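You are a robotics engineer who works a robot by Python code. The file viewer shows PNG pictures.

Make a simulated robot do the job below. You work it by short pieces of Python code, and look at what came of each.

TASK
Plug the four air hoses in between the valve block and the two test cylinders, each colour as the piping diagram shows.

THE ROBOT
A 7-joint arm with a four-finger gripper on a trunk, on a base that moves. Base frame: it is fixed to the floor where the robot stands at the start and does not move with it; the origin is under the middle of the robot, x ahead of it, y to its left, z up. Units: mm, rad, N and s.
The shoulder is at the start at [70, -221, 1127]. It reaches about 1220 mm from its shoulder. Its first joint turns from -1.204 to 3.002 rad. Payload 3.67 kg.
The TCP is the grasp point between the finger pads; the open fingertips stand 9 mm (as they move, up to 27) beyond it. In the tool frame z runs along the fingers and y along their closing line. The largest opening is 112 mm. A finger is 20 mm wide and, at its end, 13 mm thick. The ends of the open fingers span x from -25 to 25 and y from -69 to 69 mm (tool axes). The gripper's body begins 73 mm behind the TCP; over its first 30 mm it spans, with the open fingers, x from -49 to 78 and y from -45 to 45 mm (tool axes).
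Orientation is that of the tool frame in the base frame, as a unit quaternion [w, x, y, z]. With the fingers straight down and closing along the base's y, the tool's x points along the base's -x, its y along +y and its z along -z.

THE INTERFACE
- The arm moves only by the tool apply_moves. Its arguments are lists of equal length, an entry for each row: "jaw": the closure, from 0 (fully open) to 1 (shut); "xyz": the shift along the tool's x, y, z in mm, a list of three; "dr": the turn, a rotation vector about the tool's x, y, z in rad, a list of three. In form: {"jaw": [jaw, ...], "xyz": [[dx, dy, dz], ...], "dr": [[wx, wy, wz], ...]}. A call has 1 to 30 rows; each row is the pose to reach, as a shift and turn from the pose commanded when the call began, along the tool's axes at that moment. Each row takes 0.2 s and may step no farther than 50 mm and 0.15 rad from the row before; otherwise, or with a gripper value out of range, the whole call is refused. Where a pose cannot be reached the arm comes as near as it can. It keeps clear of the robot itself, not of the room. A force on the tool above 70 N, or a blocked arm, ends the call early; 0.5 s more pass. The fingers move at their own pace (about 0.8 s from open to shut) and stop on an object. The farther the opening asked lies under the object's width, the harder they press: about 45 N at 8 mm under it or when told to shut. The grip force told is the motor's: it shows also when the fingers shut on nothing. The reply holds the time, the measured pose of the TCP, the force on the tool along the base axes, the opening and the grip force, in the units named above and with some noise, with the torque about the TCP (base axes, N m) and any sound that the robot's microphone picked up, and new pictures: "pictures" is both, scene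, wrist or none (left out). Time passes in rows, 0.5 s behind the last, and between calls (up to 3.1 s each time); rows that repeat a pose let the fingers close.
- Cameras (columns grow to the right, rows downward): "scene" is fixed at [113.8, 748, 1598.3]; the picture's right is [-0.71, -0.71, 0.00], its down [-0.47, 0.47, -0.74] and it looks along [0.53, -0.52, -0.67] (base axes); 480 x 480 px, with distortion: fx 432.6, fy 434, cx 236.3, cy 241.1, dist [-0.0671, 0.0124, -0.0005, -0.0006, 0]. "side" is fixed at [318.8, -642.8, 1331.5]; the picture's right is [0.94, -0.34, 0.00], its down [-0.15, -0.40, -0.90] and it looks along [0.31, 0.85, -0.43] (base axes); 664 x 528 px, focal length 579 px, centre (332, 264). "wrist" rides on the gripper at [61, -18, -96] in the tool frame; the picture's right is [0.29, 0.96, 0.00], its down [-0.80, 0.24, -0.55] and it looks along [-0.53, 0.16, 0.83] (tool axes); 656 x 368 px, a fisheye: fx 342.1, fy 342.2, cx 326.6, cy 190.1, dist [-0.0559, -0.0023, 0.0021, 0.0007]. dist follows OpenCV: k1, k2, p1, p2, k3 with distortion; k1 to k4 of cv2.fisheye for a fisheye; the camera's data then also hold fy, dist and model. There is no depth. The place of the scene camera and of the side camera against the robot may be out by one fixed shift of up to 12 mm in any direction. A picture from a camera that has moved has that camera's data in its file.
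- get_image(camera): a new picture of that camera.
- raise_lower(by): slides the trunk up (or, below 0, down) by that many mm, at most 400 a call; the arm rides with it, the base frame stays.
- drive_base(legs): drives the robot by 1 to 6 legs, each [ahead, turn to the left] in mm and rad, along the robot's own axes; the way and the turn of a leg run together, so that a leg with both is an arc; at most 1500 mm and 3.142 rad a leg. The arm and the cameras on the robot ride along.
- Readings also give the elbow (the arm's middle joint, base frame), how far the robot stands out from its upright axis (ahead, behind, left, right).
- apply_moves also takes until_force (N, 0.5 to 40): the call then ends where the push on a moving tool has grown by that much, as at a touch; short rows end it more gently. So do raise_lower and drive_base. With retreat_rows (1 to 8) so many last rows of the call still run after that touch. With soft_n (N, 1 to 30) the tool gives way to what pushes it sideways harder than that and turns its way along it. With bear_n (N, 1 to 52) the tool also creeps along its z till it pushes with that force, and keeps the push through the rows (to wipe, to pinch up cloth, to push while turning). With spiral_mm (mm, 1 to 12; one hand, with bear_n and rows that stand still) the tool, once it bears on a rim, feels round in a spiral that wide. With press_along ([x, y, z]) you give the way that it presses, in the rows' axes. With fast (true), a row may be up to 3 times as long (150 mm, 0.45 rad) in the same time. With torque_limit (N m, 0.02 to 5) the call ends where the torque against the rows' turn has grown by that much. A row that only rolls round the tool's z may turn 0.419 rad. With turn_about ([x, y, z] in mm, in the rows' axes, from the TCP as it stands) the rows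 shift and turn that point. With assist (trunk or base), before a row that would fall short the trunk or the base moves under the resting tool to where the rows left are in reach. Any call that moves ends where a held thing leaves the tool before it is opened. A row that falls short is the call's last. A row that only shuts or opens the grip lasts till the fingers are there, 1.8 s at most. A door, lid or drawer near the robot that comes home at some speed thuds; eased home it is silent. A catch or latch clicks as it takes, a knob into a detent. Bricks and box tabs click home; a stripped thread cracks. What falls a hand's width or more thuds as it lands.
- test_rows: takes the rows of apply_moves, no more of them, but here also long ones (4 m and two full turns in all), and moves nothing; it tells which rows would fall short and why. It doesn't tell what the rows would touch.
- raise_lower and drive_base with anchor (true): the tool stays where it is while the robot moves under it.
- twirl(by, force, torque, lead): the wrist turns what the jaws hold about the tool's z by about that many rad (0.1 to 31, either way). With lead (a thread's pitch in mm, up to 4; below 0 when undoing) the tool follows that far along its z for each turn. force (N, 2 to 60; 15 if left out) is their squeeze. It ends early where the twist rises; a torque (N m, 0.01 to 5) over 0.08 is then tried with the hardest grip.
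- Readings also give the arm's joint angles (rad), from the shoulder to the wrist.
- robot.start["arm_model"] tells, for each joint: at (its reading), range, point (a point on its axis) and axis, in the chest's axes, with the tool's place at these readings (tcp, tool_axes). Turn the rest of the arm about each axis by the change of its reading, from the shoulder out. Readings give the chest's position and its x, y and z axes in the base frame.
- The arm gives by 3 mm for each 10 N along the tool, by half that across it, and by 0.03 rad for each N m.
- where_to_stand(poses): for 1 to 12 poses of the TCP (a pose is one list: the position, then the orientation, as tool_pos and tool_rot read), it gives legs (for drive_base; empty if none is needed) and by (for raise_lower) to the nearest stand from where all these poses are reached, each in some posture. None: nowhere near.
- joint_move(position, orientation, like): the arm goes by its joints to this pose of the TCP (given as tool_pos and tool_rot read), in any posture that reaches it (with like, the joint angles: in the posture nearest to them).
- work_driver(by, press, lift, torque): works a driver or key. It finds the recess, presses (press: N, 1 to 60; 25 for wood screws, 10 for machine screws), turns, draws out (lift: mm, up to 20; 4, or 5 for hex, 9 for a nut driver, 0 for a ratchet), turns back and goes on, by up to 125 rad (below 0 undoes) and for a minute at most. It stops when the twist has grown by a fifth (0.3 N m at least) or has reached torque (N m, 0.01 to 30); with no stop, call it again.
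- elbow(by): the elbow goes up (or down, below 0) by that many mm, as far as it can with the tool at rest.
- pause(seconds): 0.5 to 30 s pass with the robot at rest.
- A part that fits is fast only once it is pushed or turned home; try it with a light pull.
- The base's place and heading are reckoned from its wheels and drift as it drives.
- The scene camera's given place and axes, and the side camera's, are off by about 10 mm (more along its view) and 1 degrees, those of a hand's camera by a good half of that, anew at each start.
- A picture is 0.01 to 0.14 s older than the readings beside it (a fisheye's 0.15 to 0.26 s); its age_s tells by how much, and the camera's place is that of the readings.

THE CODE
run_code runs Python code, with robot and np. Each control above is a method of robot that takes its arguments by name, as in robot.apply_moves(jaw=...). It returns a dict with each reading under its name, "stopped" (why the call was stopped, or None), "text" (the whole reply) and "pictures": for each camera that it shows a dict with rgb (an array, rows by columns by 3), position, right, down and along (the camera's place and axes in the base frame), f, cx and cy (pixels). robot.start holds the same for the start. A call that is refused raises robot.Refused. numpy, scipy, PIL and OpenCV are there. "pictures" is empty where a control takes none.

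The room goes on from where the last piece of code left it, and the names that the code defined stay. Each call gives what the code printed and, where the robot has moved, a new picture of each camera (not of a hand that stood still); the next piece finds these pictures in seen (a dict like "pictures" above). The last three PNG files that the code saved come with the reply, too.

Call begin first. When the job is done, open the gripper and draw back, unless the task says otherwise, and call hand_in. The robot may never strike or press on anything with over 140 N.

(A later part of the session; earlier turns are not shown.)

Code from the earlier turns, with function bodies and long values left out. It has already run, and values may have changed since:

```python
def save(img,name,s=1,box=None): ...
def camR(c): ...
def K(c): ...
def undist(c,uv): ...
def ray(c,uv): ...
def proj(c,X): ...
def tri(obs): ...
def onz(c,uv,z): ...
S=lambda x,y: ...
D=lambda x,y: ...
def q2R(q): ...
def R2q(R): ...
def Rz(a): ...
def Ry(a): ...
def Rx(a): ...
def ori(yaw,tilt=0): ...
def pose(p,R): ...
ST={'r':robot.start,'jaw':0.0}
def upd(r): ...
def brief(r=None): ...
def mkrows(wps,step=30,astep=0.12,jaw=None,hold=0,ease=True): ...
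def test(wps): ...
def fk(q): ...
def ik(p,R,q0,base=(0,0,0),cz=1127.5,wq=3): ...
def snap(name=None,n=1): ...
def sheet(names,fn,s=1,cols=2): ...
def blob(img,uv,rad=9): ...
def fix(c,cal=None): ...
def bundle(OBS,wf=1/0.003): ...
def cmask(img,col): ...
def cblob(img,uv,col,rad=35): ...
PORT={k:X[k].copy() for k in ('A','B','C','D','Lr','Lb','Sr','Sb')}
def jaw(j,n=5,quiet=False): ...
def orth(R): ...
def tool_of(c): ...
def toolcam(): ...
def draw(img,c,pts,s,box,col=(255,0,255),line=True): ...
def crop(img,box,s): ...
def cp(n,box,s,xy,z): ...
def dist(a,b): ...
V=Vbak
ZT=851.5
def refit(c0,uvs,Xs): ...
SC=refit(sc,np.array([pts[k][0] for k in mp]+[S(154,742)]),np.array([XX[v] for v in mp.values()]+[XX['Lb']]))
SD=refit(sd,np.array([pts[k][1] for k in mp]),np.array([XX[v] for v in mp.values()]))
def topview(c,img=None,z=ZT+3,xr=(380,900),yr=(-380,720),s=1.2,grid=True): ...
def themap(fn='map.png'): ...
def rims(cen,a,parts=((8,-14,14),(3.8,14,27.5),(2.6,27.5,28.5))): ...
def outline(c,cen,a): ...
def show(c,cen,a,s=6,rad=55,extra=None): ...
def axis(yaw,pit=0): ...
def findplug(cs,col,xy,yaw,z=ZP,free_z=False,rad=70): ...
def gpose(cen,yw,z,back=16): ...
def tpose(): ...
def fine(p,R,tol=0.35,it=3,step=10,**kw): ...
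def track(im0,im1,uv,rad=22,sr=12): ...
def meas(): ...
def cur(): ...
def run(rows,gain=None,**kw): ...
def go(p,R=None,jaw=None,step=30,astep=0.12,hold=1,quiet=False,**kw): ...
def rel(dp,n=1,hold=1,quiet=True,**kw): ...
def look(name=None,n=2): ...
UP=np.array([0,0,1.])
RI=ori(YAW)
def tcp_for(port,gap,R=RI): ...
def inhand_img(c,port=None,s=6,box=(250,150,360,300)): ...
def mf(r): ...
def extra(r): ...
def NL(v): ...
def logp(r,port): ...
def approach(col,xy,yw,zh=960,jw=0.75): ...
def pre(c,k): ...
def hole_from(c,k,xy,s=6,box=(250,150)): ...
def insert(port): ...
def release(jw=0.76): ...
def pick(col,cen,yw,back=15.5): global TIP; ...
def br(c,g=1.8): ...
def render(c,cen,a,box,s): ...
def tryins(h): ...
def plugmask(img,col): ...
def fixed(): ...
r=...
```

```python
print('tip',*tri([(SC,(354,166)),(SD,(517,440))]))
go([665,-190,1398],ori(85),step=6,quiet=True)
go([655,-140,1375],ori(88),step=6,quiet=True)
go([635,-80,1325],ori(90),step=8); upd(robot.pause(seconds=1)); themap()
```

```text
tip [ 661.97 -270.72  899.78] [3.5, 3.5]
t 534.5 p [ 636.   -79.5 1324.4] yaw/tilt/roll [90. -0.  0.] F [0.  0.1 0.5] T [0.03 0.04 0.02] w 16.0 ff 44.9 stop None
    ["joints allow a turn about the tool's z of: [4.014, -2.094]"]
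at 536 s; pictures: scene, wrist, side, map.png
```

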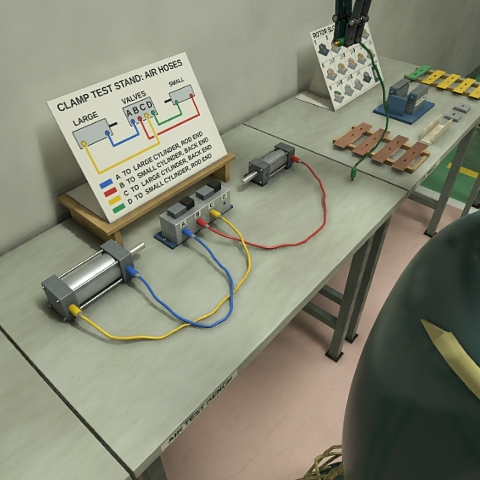

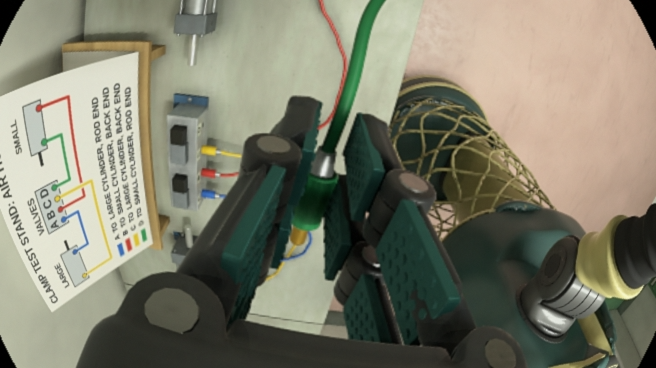

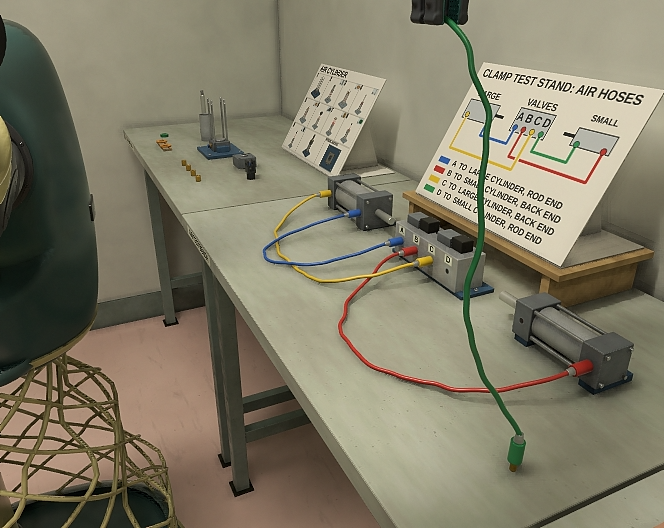

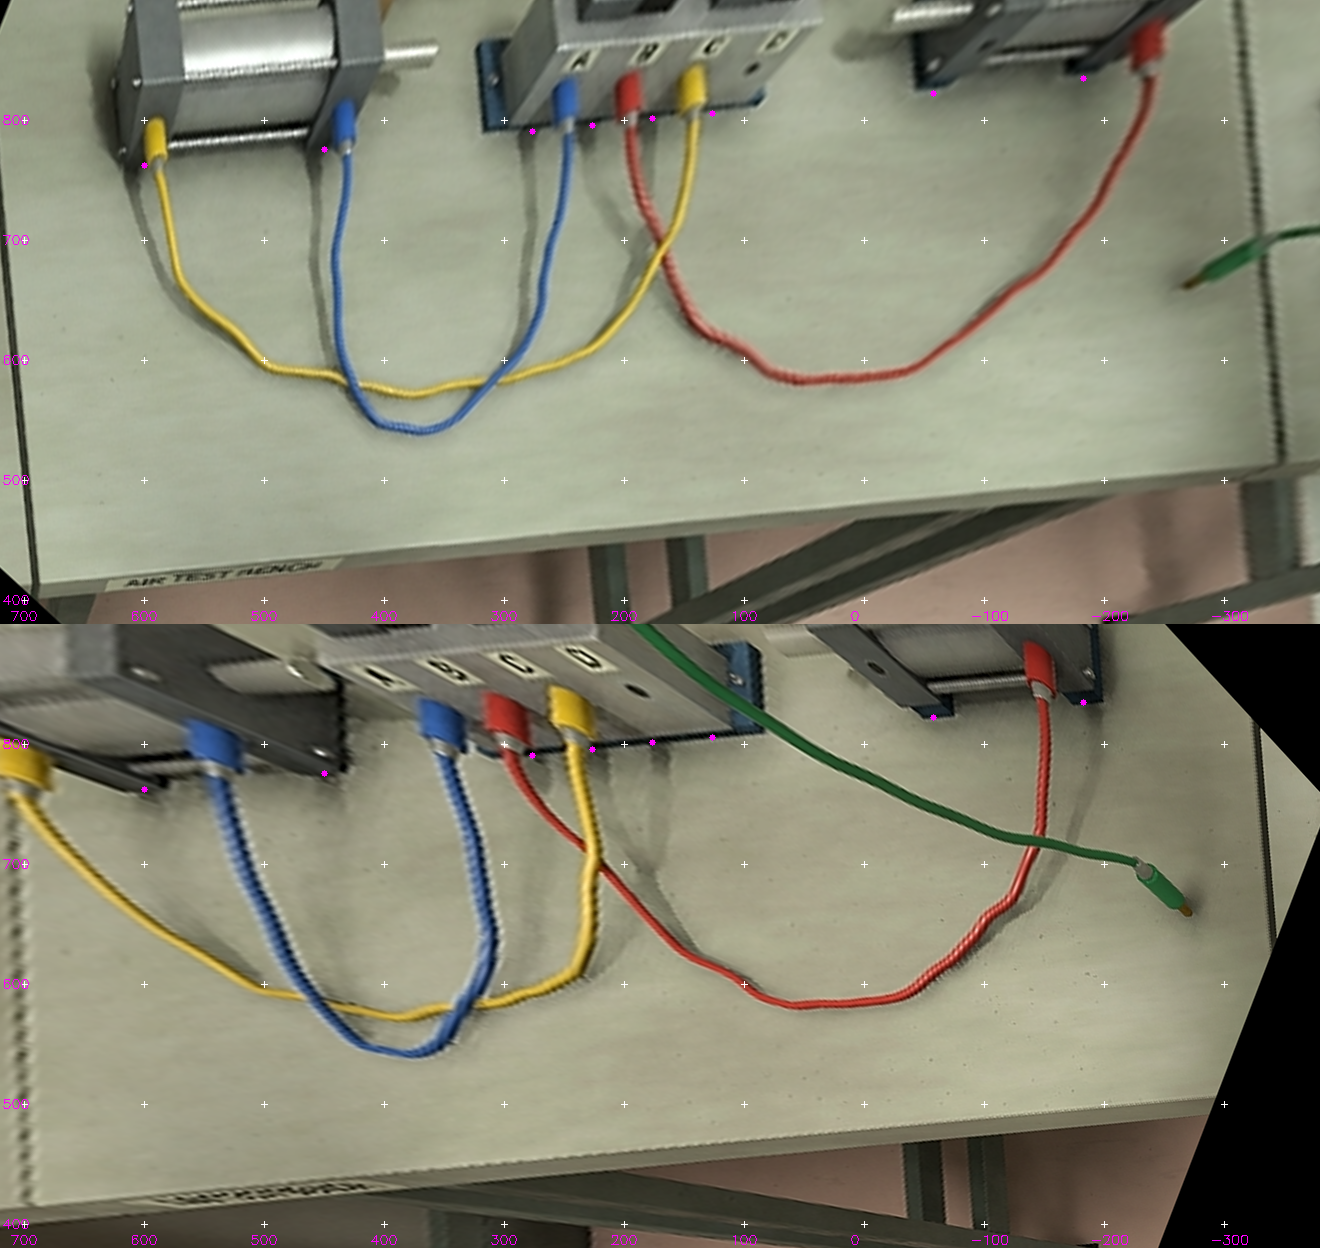

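```python
go([620,10,1310],ori(90),step=7,quiet=True)
go([605,80,1250],ori(90),step=7); upd(robot.pause(seconds=1)); themap()
```

```text
t 542.2 p [ 604.4   82.3 1250.2] yaw/tilt/roll [90.   -0.08 -0.08] F [-0.1  0.6 -0.3] T [-0.01 -0.04 -0.01] w 16.0 ff 44.8 stop None
    ["joints allow a turn about the tool's z of: [3.84, -2.443]"]
at 543 s; pictures: scene, wrist, side, map.png
```

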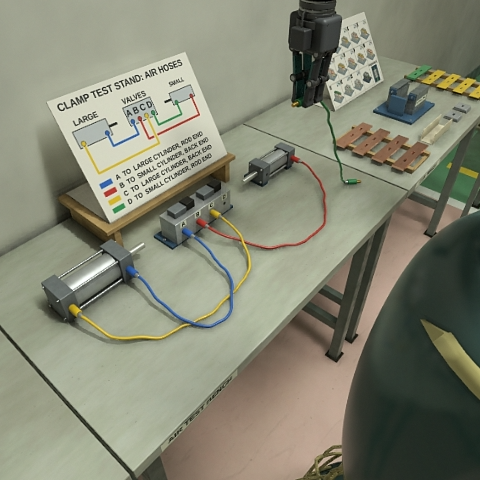

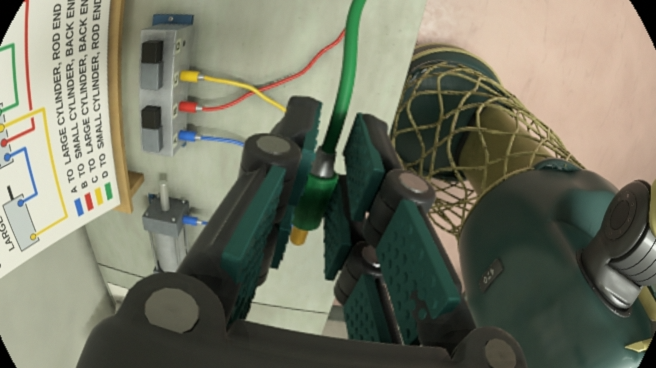

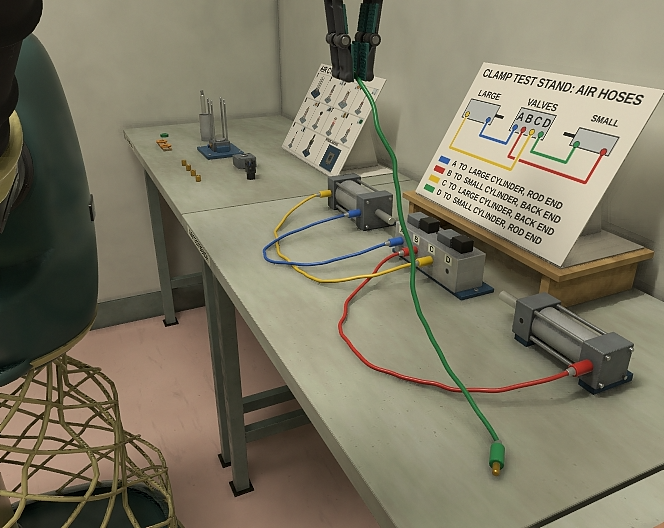

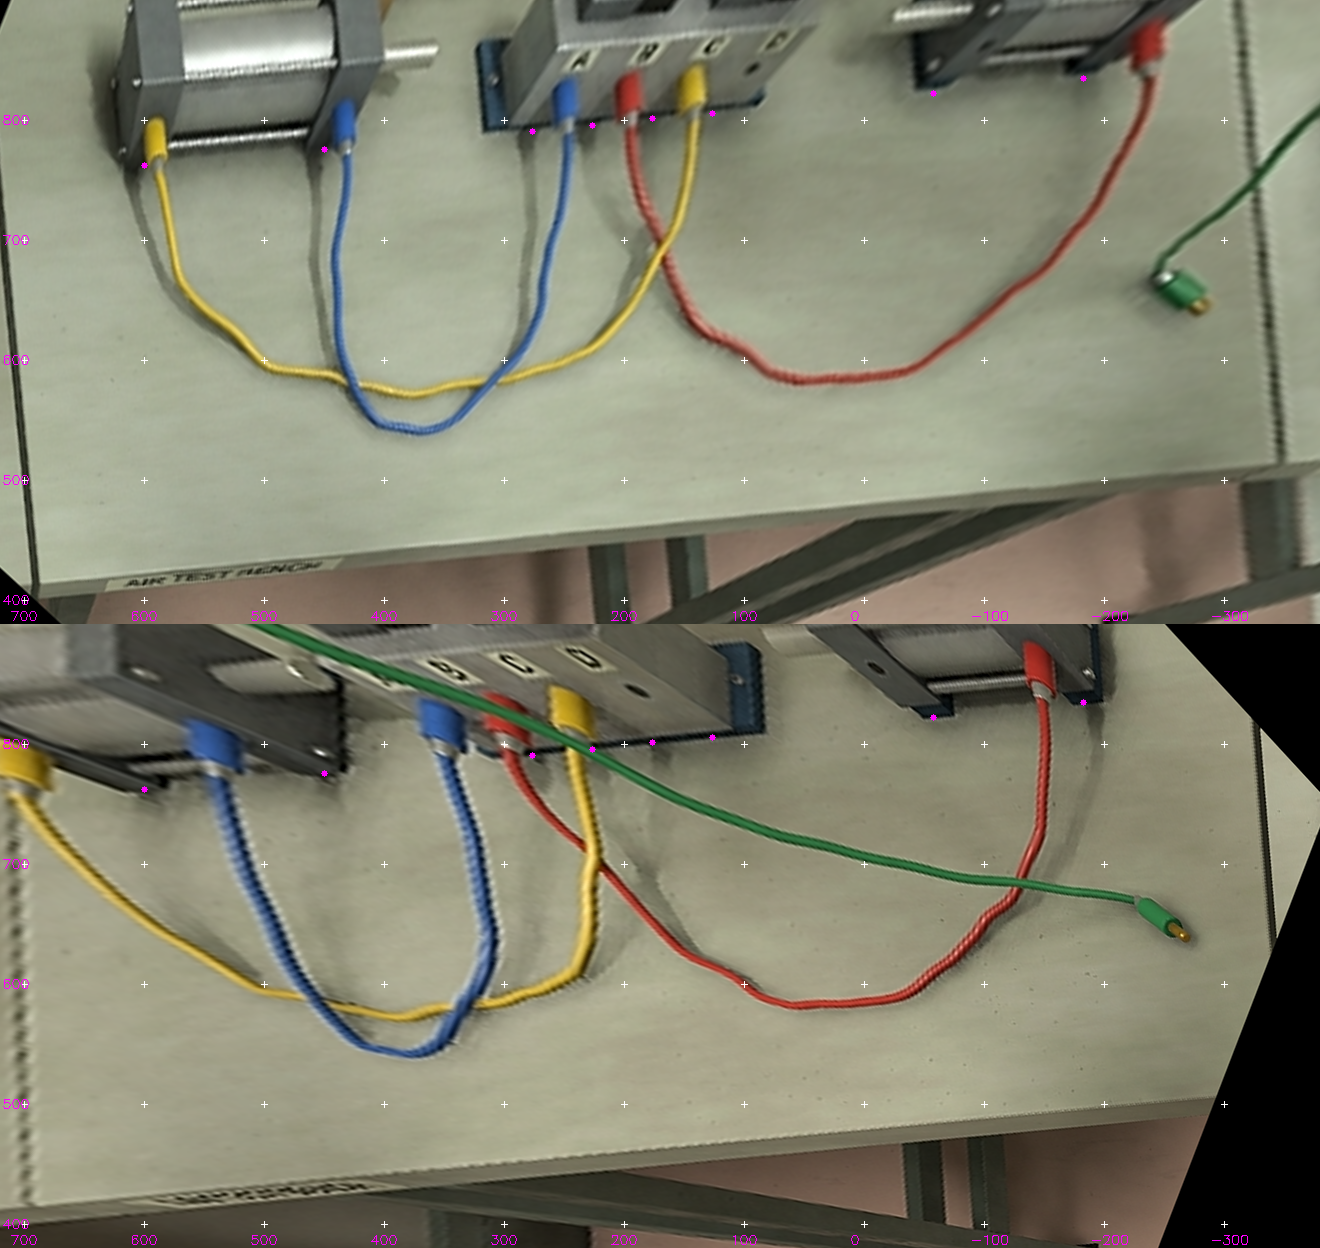

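```python
def mini():
    a,b=fixed(); return np.hstack([topview(a,xr=(440,840),yr=(-380,260),s=1.0),topview(b,xr=(440,840),yr=(-380,260),s=1.0)])
ims=[]
go([575,135,1170],ori(90),step=7,quiet=True); ims.append(mini())
go([585,150,1090],ori(70),step=7,astep=0.05,quiet=True); ims.append(mini())
save(np.vstack(ims),'map.png')
```

```text
at 549 s; pictures: scene, wrist, side, map.png
```

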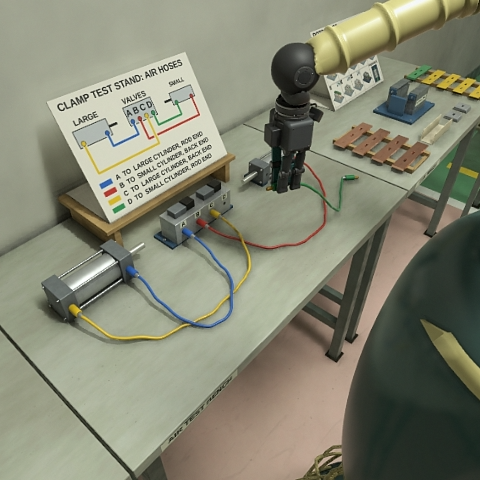

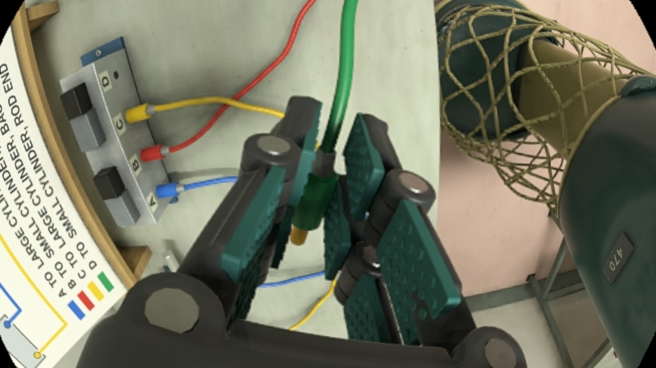

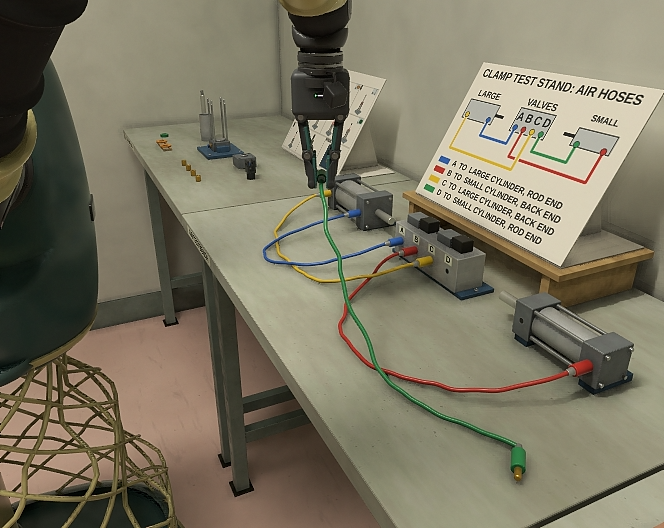

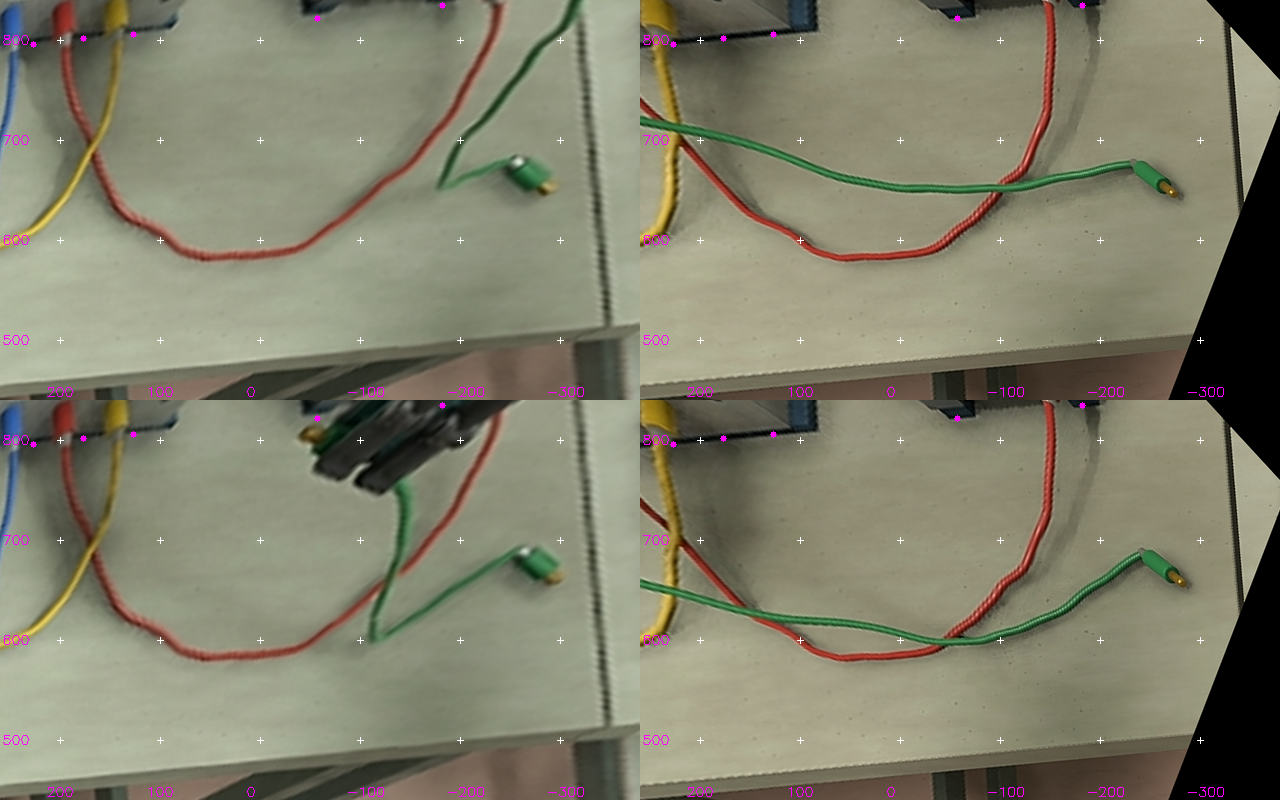

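```python
ims=[]
go([615,160,1020],ori(55),step=7,astep=0.05,quiet=True); ims.append(mini())
go([665,155,970],ori(40),step=7,astep=0.05,quiet=True); ims.append(mini())
save(np.vstack(ims),'map.png')
```

```text
at 555 s; pictures: scene, wrist, side, map.png
```

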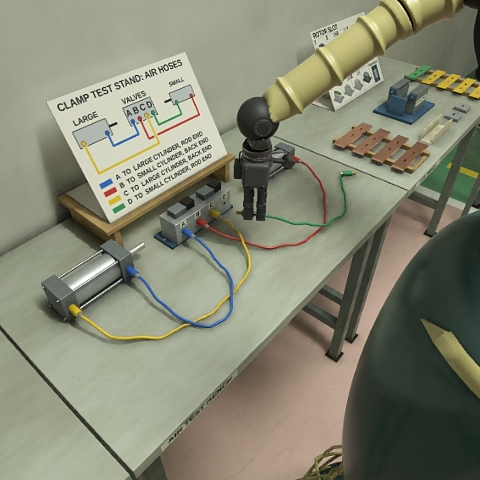

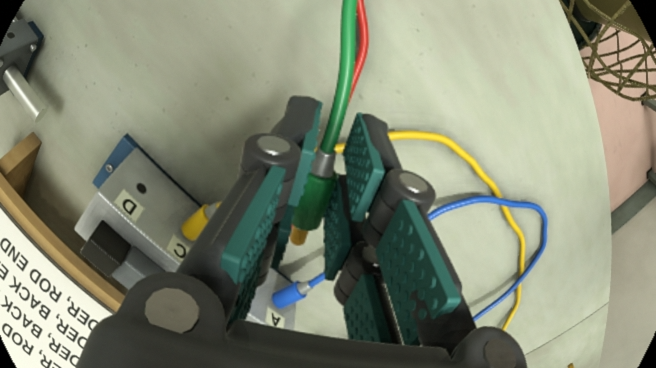

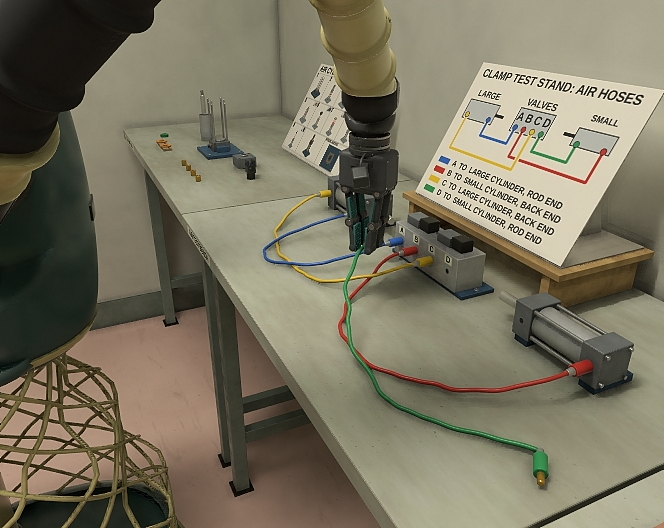

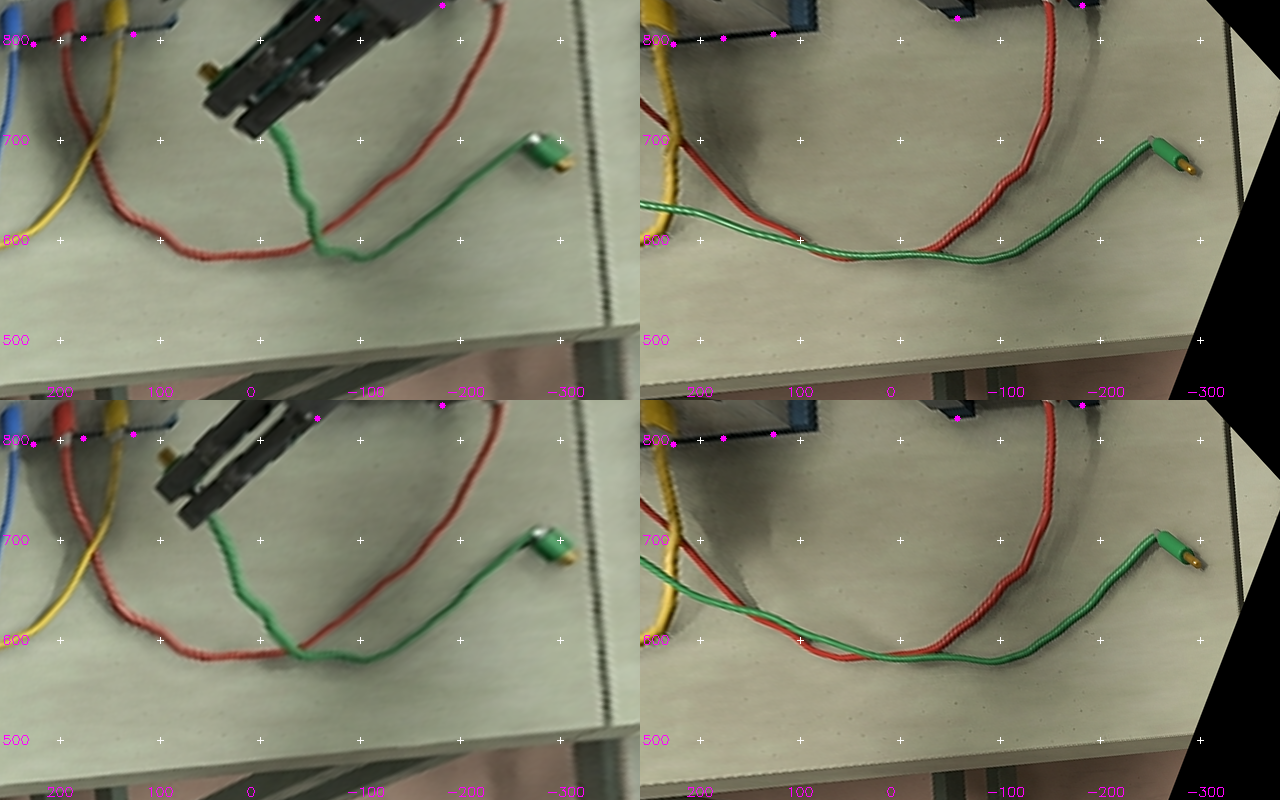

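```python
ims=[]; t=tcp_for(PORT['D'],12)
go([725,130,940],ori(20),step=7,astep=0.05,quiet=True); ims.append(mini())
go([t[0],t[1],925],RI,step=6,astep=0.05,quiet=True); go(t,RI,step=5); c=look('i0'); ims.append(mini()); pre(c,'D')
save(np.vstack(ims),'map.png')
s=robot.get_image(camera='side')['pictures']['side']['rgb']; save(crop(s,(480,410,620,520),7),'a.png')
```

```text
t 560.1 p [748.8 121.6 909.5] yaw/tilt/roll [ 5.04 -0.11  0.12] F [-1.  -0.2 -0.4] T [0.01 0.01 0.01] w 16.0 ff 44.9 stop None
    ["joints allow a turn about the tool's z of: [3.316, -3.84]"]
at 561 s; pictures: scene, wrist, side, fit.png, map.png, a.png
```

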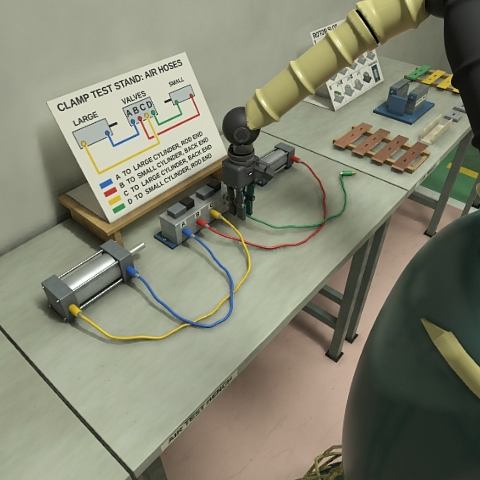

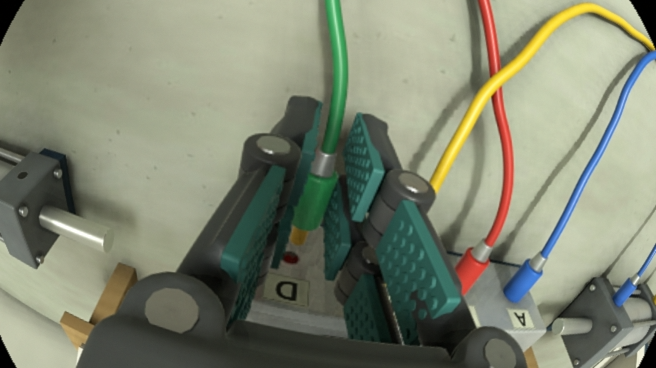

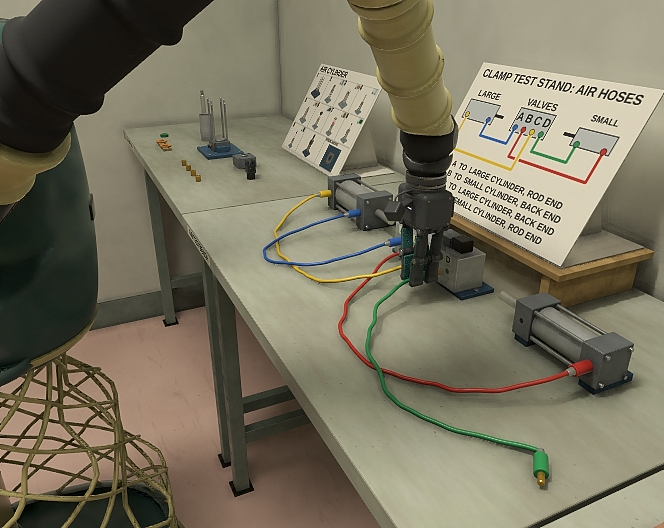

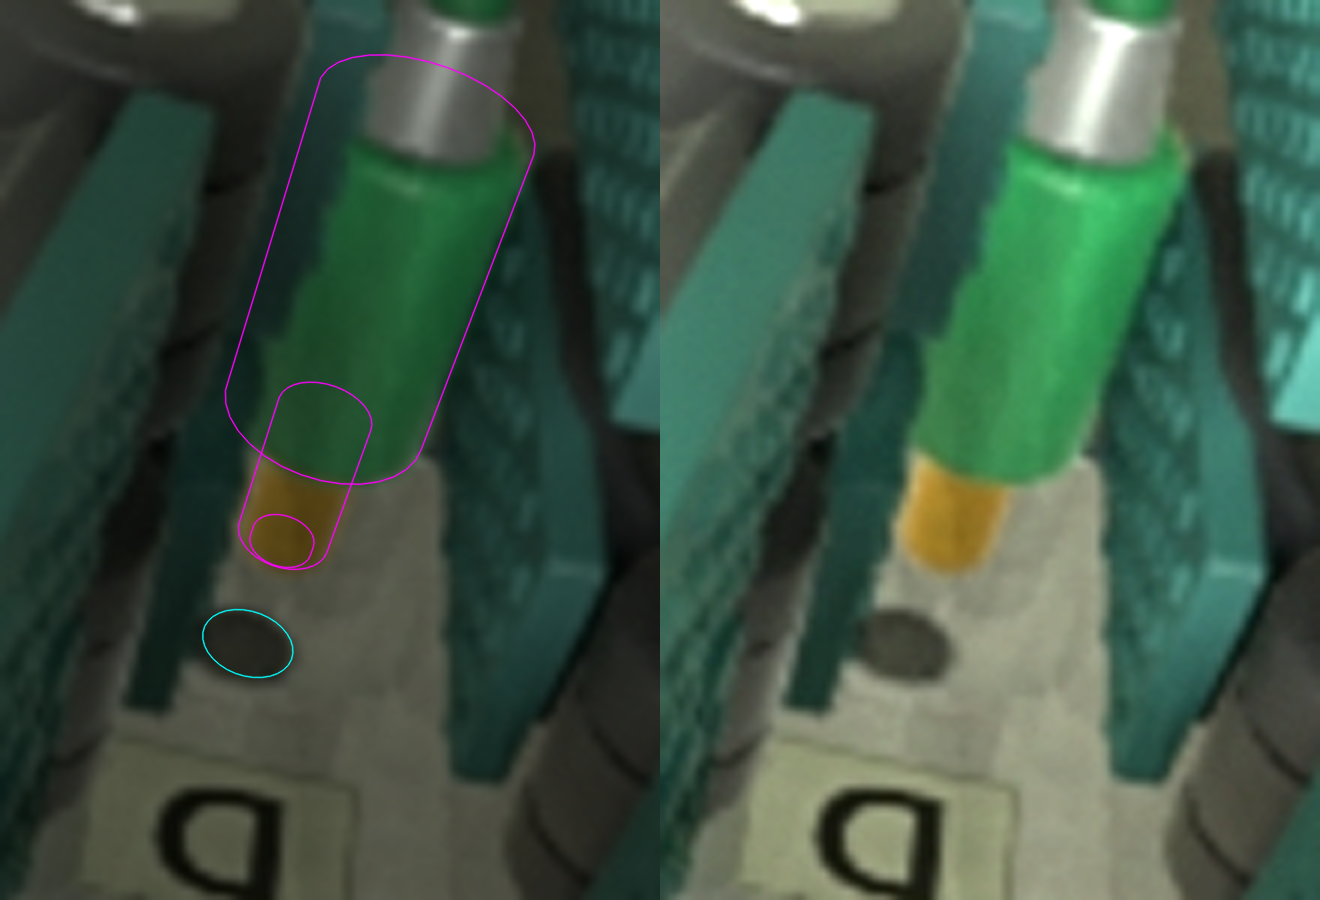

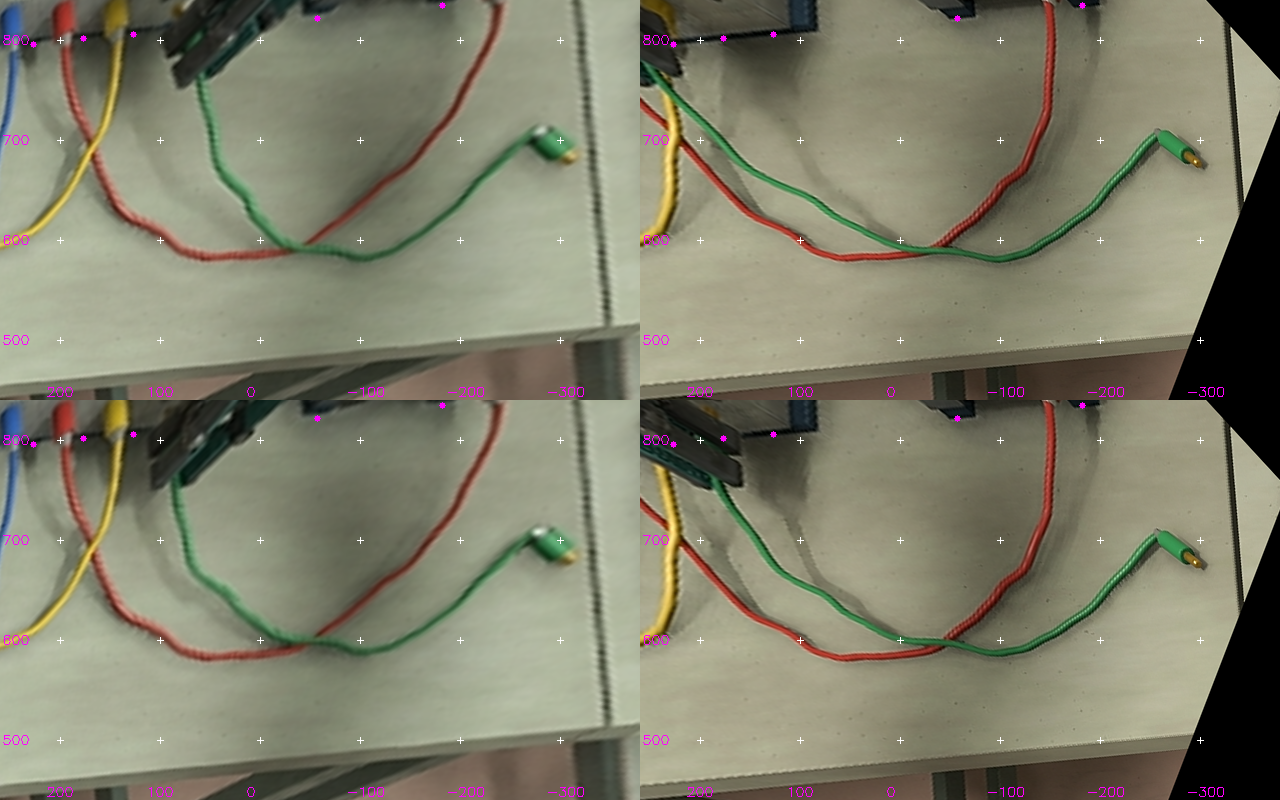

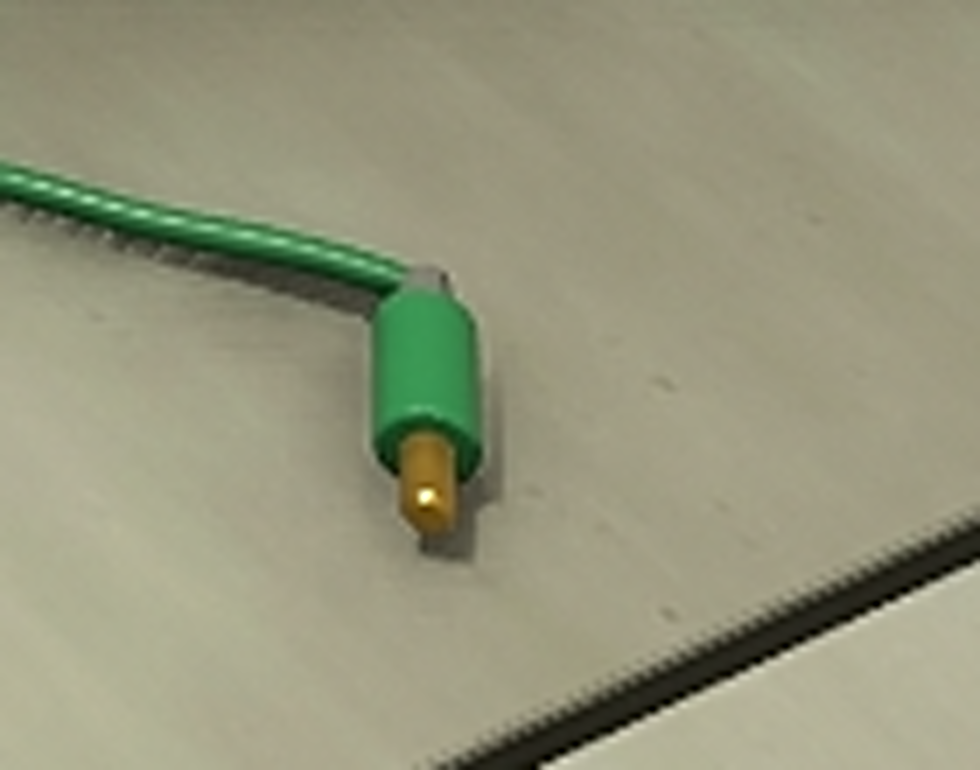

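```python
TIP=np.array([-45.8,-0.3,20.2])
h=onz(fix(c),((242+.5)/6-.5+250,(646+.5)/6-.5+150),890.4); print(NL(h-PORT['D']))
tryins(h); save(mini(),'map.png')
```

```text
[ 0.66 -0.34 -0.1 ]
cmd [-2.5 -0.   0. ] meas [-3.24 -0.27 -0.02] F [-0.14 -0.39 -0.4 ] w 16.0 []
cmd [-1. -0.  0.] meas [-2.32  0.78 -1.06] F [ 0.15 -0.04 -0.61] w 16.0 []
cmd [ 0.5 -0.   0. ] meas [-0.1  -0.12 -0.65] F [-0.24 -0.18 -0.55] w 16.0 []
cmd [ 2. -0.  0.] meas [ 1.59  1.34 -0.36] F [-0.12 -0.11 -0.06] w 16.0 []
cmd [ 3.5 -0.   0. ] meas [3.66 0.2  0.34] F [-0.9  -0.83 -1.83] w 16.0 []
cmd [ 5.   -0.   -0.27] meas [ 4.27 -0.4  -0.09] F [-2.94 -2.19 -1.86] w 16.0 []
cmd [ 6.5  -0.33 -0.55] meas [ 5.59 -0.31  0.03] F [-4.93 -1.46 -0.06] w 16.0 []
cmd [ 8.   -0.55 -0.55] meas [ 7.23 -0.55  0.11] F [-3.15 -1.52  0.04] w 16.0 []
cmd [ 9.5  -0.78 -0.55] meas [8.15 0.23 0.34] F [-4.84 -1.26  0.27] w 16.0 []
cmd [11.   -0.97 -0.55] meas [ 8.37 -0.53 -0.65] F [-6.6  -1.25  0.22] w 16.0 []
cmd [12.5  -1.15 -0.55] meas [ 8.83 -0.95  0.1 ] F [-8.88  0.21  0.27] w 16.0 []
cmd [14.   -1.15 -0.55] meas [ 9.9 -0.4  0.4] F [-11.19  -0.41   0.74] w 16.0 []
cmd [15.5  -1.15 -0.55] meas [12.29 -0.85 -0.49] F [-10.42  -0.22   0.41] w 16.0 []
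cmd [17.   -1.15 -0.55] meas [12.5  -0.54 -0.59] F [-9.88 -0.9   0.19] w 16.0 ['heard: snap']
cmd [18.5  -1.29 -0.55] meas [14.44 -0.09 -0.28] F [-11.84  -1.21   0.41] w 16.0 []
cmd [20.   -1.47 -0.55] meas [14.53  0.07 -0.53] F [-17.97   1.2    0.27] w 16.0 []
snap True
cmd [14.61 -1.47 -0.55] meas [13.33 -0.11 -1.03] F [-2.06  0.5  -0.85] w 16.0 []
cmd [13.41 -1.47 -0.55] meas [14.43 -0.45 -0.36] F [ 2.75  0.92 -0.01] w 16.0 []
cmd [12.21 -1.47 -0.55] meas [13.54  0.12 -1.14] F [ 5.87  1.05 -0.37] w 16.0 []
cmd [14.44 -1.26 -0.63] meas [14.51 -0.2  -0.82] F [ 1.57  3.04 -1.85] w 16.0 []
holds True
t 582.6 p [773.8 123.4 979. ] yaw/tilt/roll [5.39 0.01 0.23] F [-0.6  0.1  0.1] T [-0.01  0.04  0.02] w 27.4 ff 0.0 stop None
    ['mean force: [0.32, -0.53, -0.1]']
at 583 s; pictures: scene, wrist, side, a.png, map.png
```

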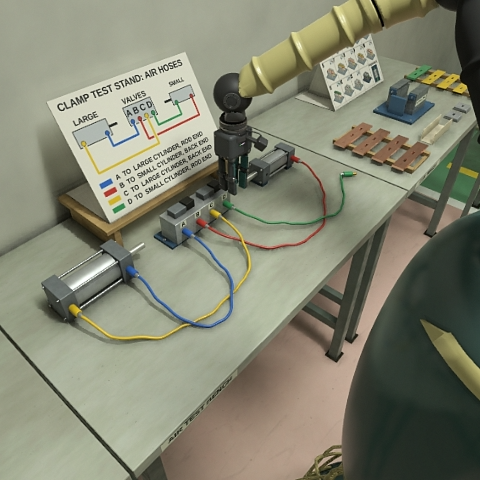

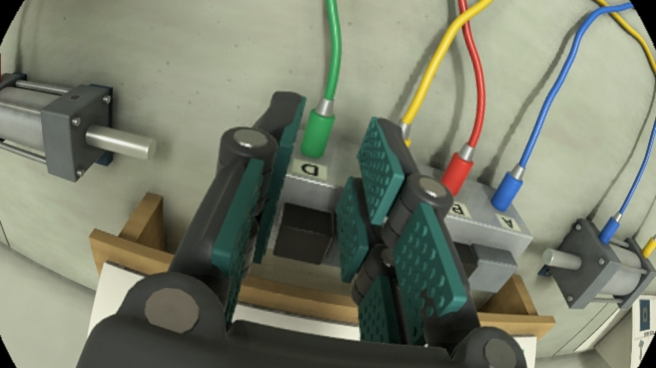

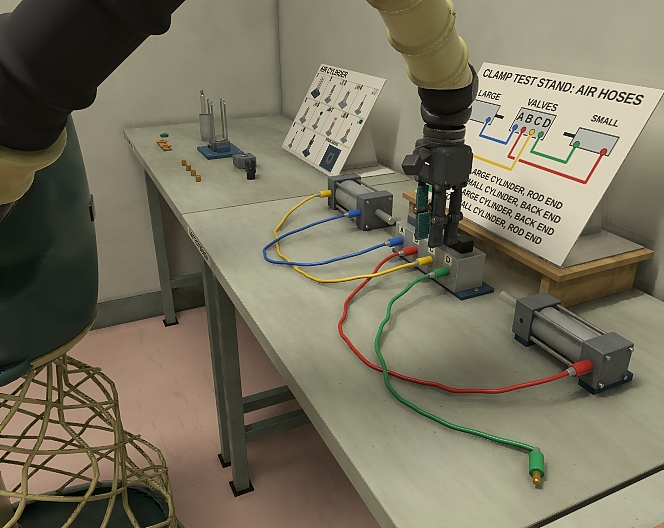

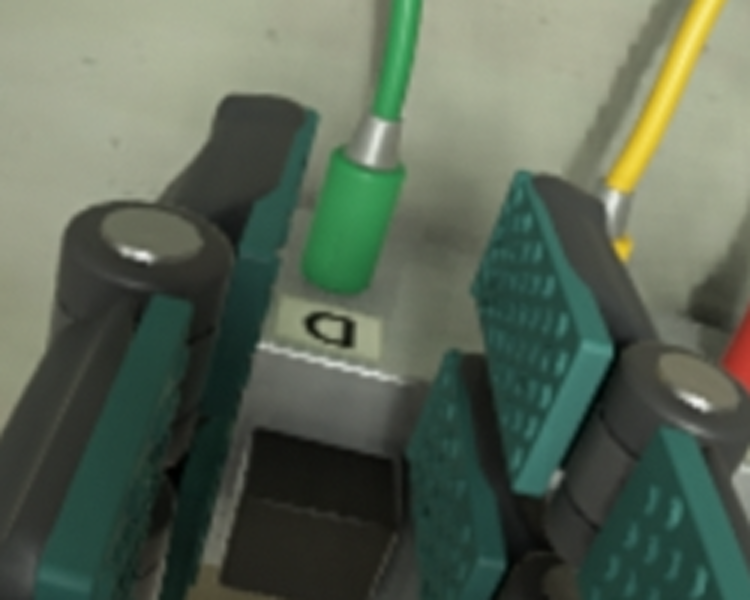

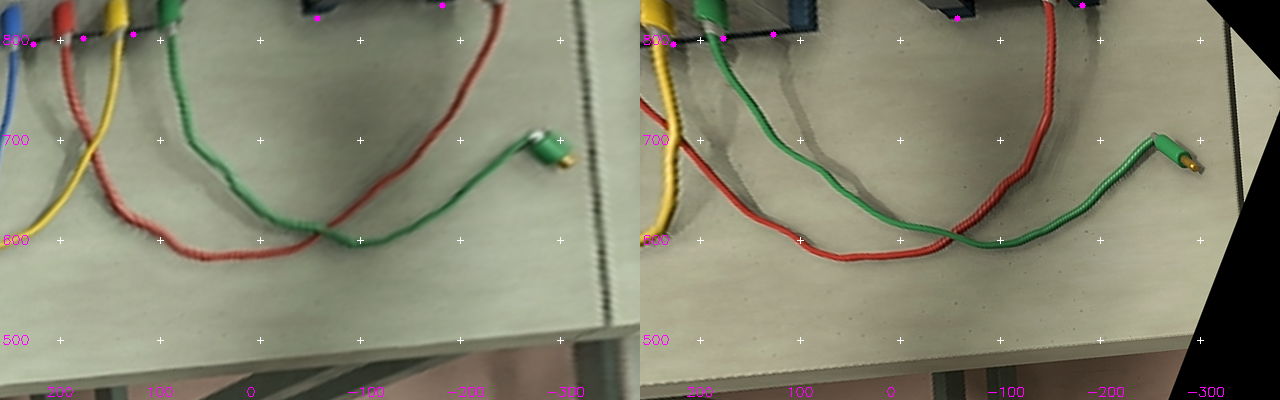

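```python
r=test([([710,-50,990],ori(-50)),([696,-265,990],ori(-130)),([696,-265,877],ori(-130))])
if 'every row' in r['text']:
    go([710,-50,990],ori(-50),quiet=True)
    cen,yw=approach('g',(686,-277),-130,990); print(ST['r']['joint angles']); brief()
    c=V['h']; save(topview(fix(c),z=ZT+6,xr=(620,760),yr=(-340,-180),s=6),'a.png')
```

```text
every row is in reach
plug g [ 684.69 -275.96  859.5 ] yaw -127.8 score 0.71
[2.611, 0.583, -0.244, 1.78, -0.531, -0.735, 2.128]
t 589.6 p [ 696.8 -266.6  921.5] yaw/tilt/roll [-129.79   -0.      0.  ] F [ 0.7 -0.2  0.8] T [-0.04 -0.02 -0.03] w 27.4 ff 0.1 stop None
    ['mean force: [-0.7, 0.18, -0.23]']
at 590 s; pictures: scene, wrist, side, fit.png, a.png
```

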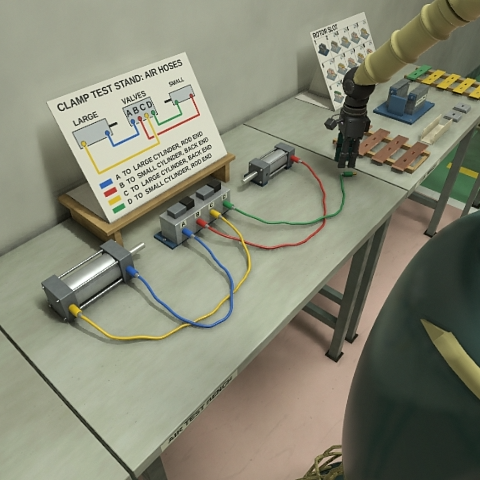

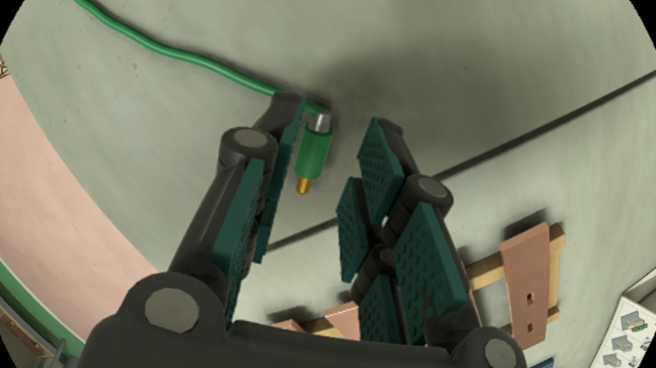

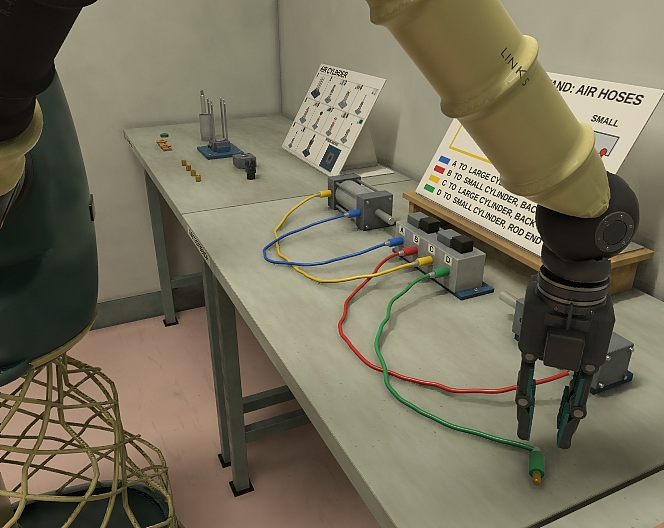

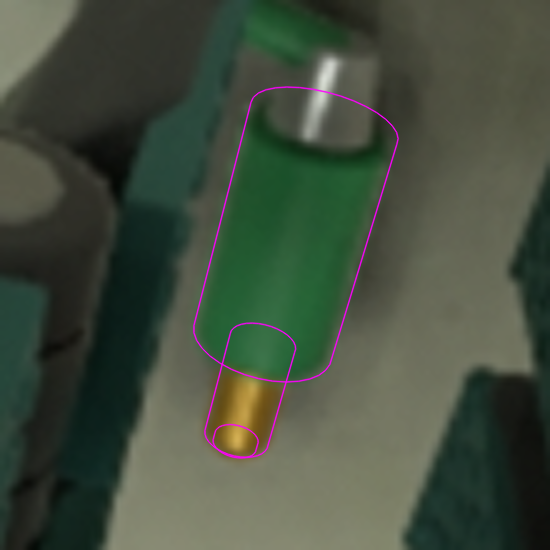

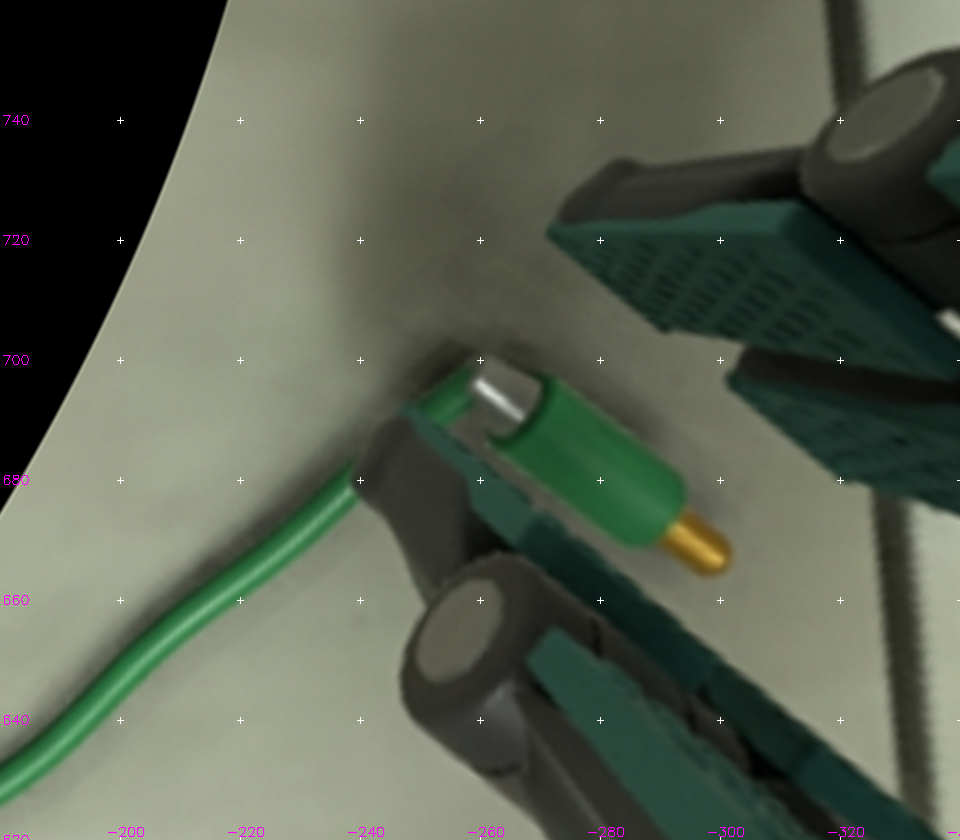

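```python
go(gpose(cen,yw,895,-15),ori(yw),step=10,quiet=True); c=look('h'); cen,yw,im=findplug([c],'g',cen[:2],yw); save(im,'fit.png')
r=go(gpose(cen,yw,880.5,-15),ori(yw),step=3,until_force=3)
if not r['stopped']:
    jaw(0.82,3,True); jaw(0.90,5); c1=look(); rel(UP*1.5)
    piv=cen-axis(yw)*24; z=cur()[0][2]
    wps=[(np.array([*(piv+axis(a)*39)[:2],z]),ori(a)) for a in np.linspace(yw,-52,16)[1:]]
    r=run(mkrows(wps,hold=1),until_force=5); brief(); c2=look()
    rel(-UP*1.5); jaw(0.75); rel(UP*35,n=4); c3=look()
    save(np.hstack([crop(br(k,1.3),(230,0,430,220),3) for k in (c1,c2,c3)]),'a.png'); save(mini(),'map.png')
```

```text
plug g [ 684.69 -277.11  859.5 ] yaw -128.0 score 0.84
t 592.9 p [ 676.4 -289.7  881.2] yaw/tilt/roll [-127.79   -0.1    -0.21] F [ 0.5  0.  -0.5] T [0.   0.01 0.02] w 27.4 ff 0.0 stop None
    ["joints allow a turn about the tool's z of: [2.269, -5.411]"]
t 595.3 p [ 676.1 -289.1  881.6] yaw/tilt/roll [-128.05    0.1    -0.05] F [-0.3  0.  -0.6] T [ 0.   -0.02 -0.03] w 16.2 ff 22.1 stop None
    ['mean force: [0.24, -0.05, 0.19]', "joints allow a turn about the tool's z of: [2.269, -5.411]"]
t 599.9 p [ 724.9 -289.5  881.7] yaw/tilt/roll [-51.95   0.15  -0.31] F [ 0.2 -0.1 -0.5] T [-0.01 -0.01  0.02] w 16.2 ff 21.4 stop None
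    ["joints allow a turn about the tool's z of: [3.491, -4.189]"]
t 602.3 p [ 724.1 -290.1  880.4] yaw/tilt/roll [-52.1    0.05  -0.36] F [-1.   0.3  0.6] T [ 0.02 -0.03  0.05] w 28.2 ff 0.0 stop None
    ['mean force: [-0.07, -0.1, 0.4]', "joints allow a turn about the tool's z of: [3.491, -4.189]"]
at 604 s; pictures: scene, wrist, side, fit.png, a.png, map.png
```

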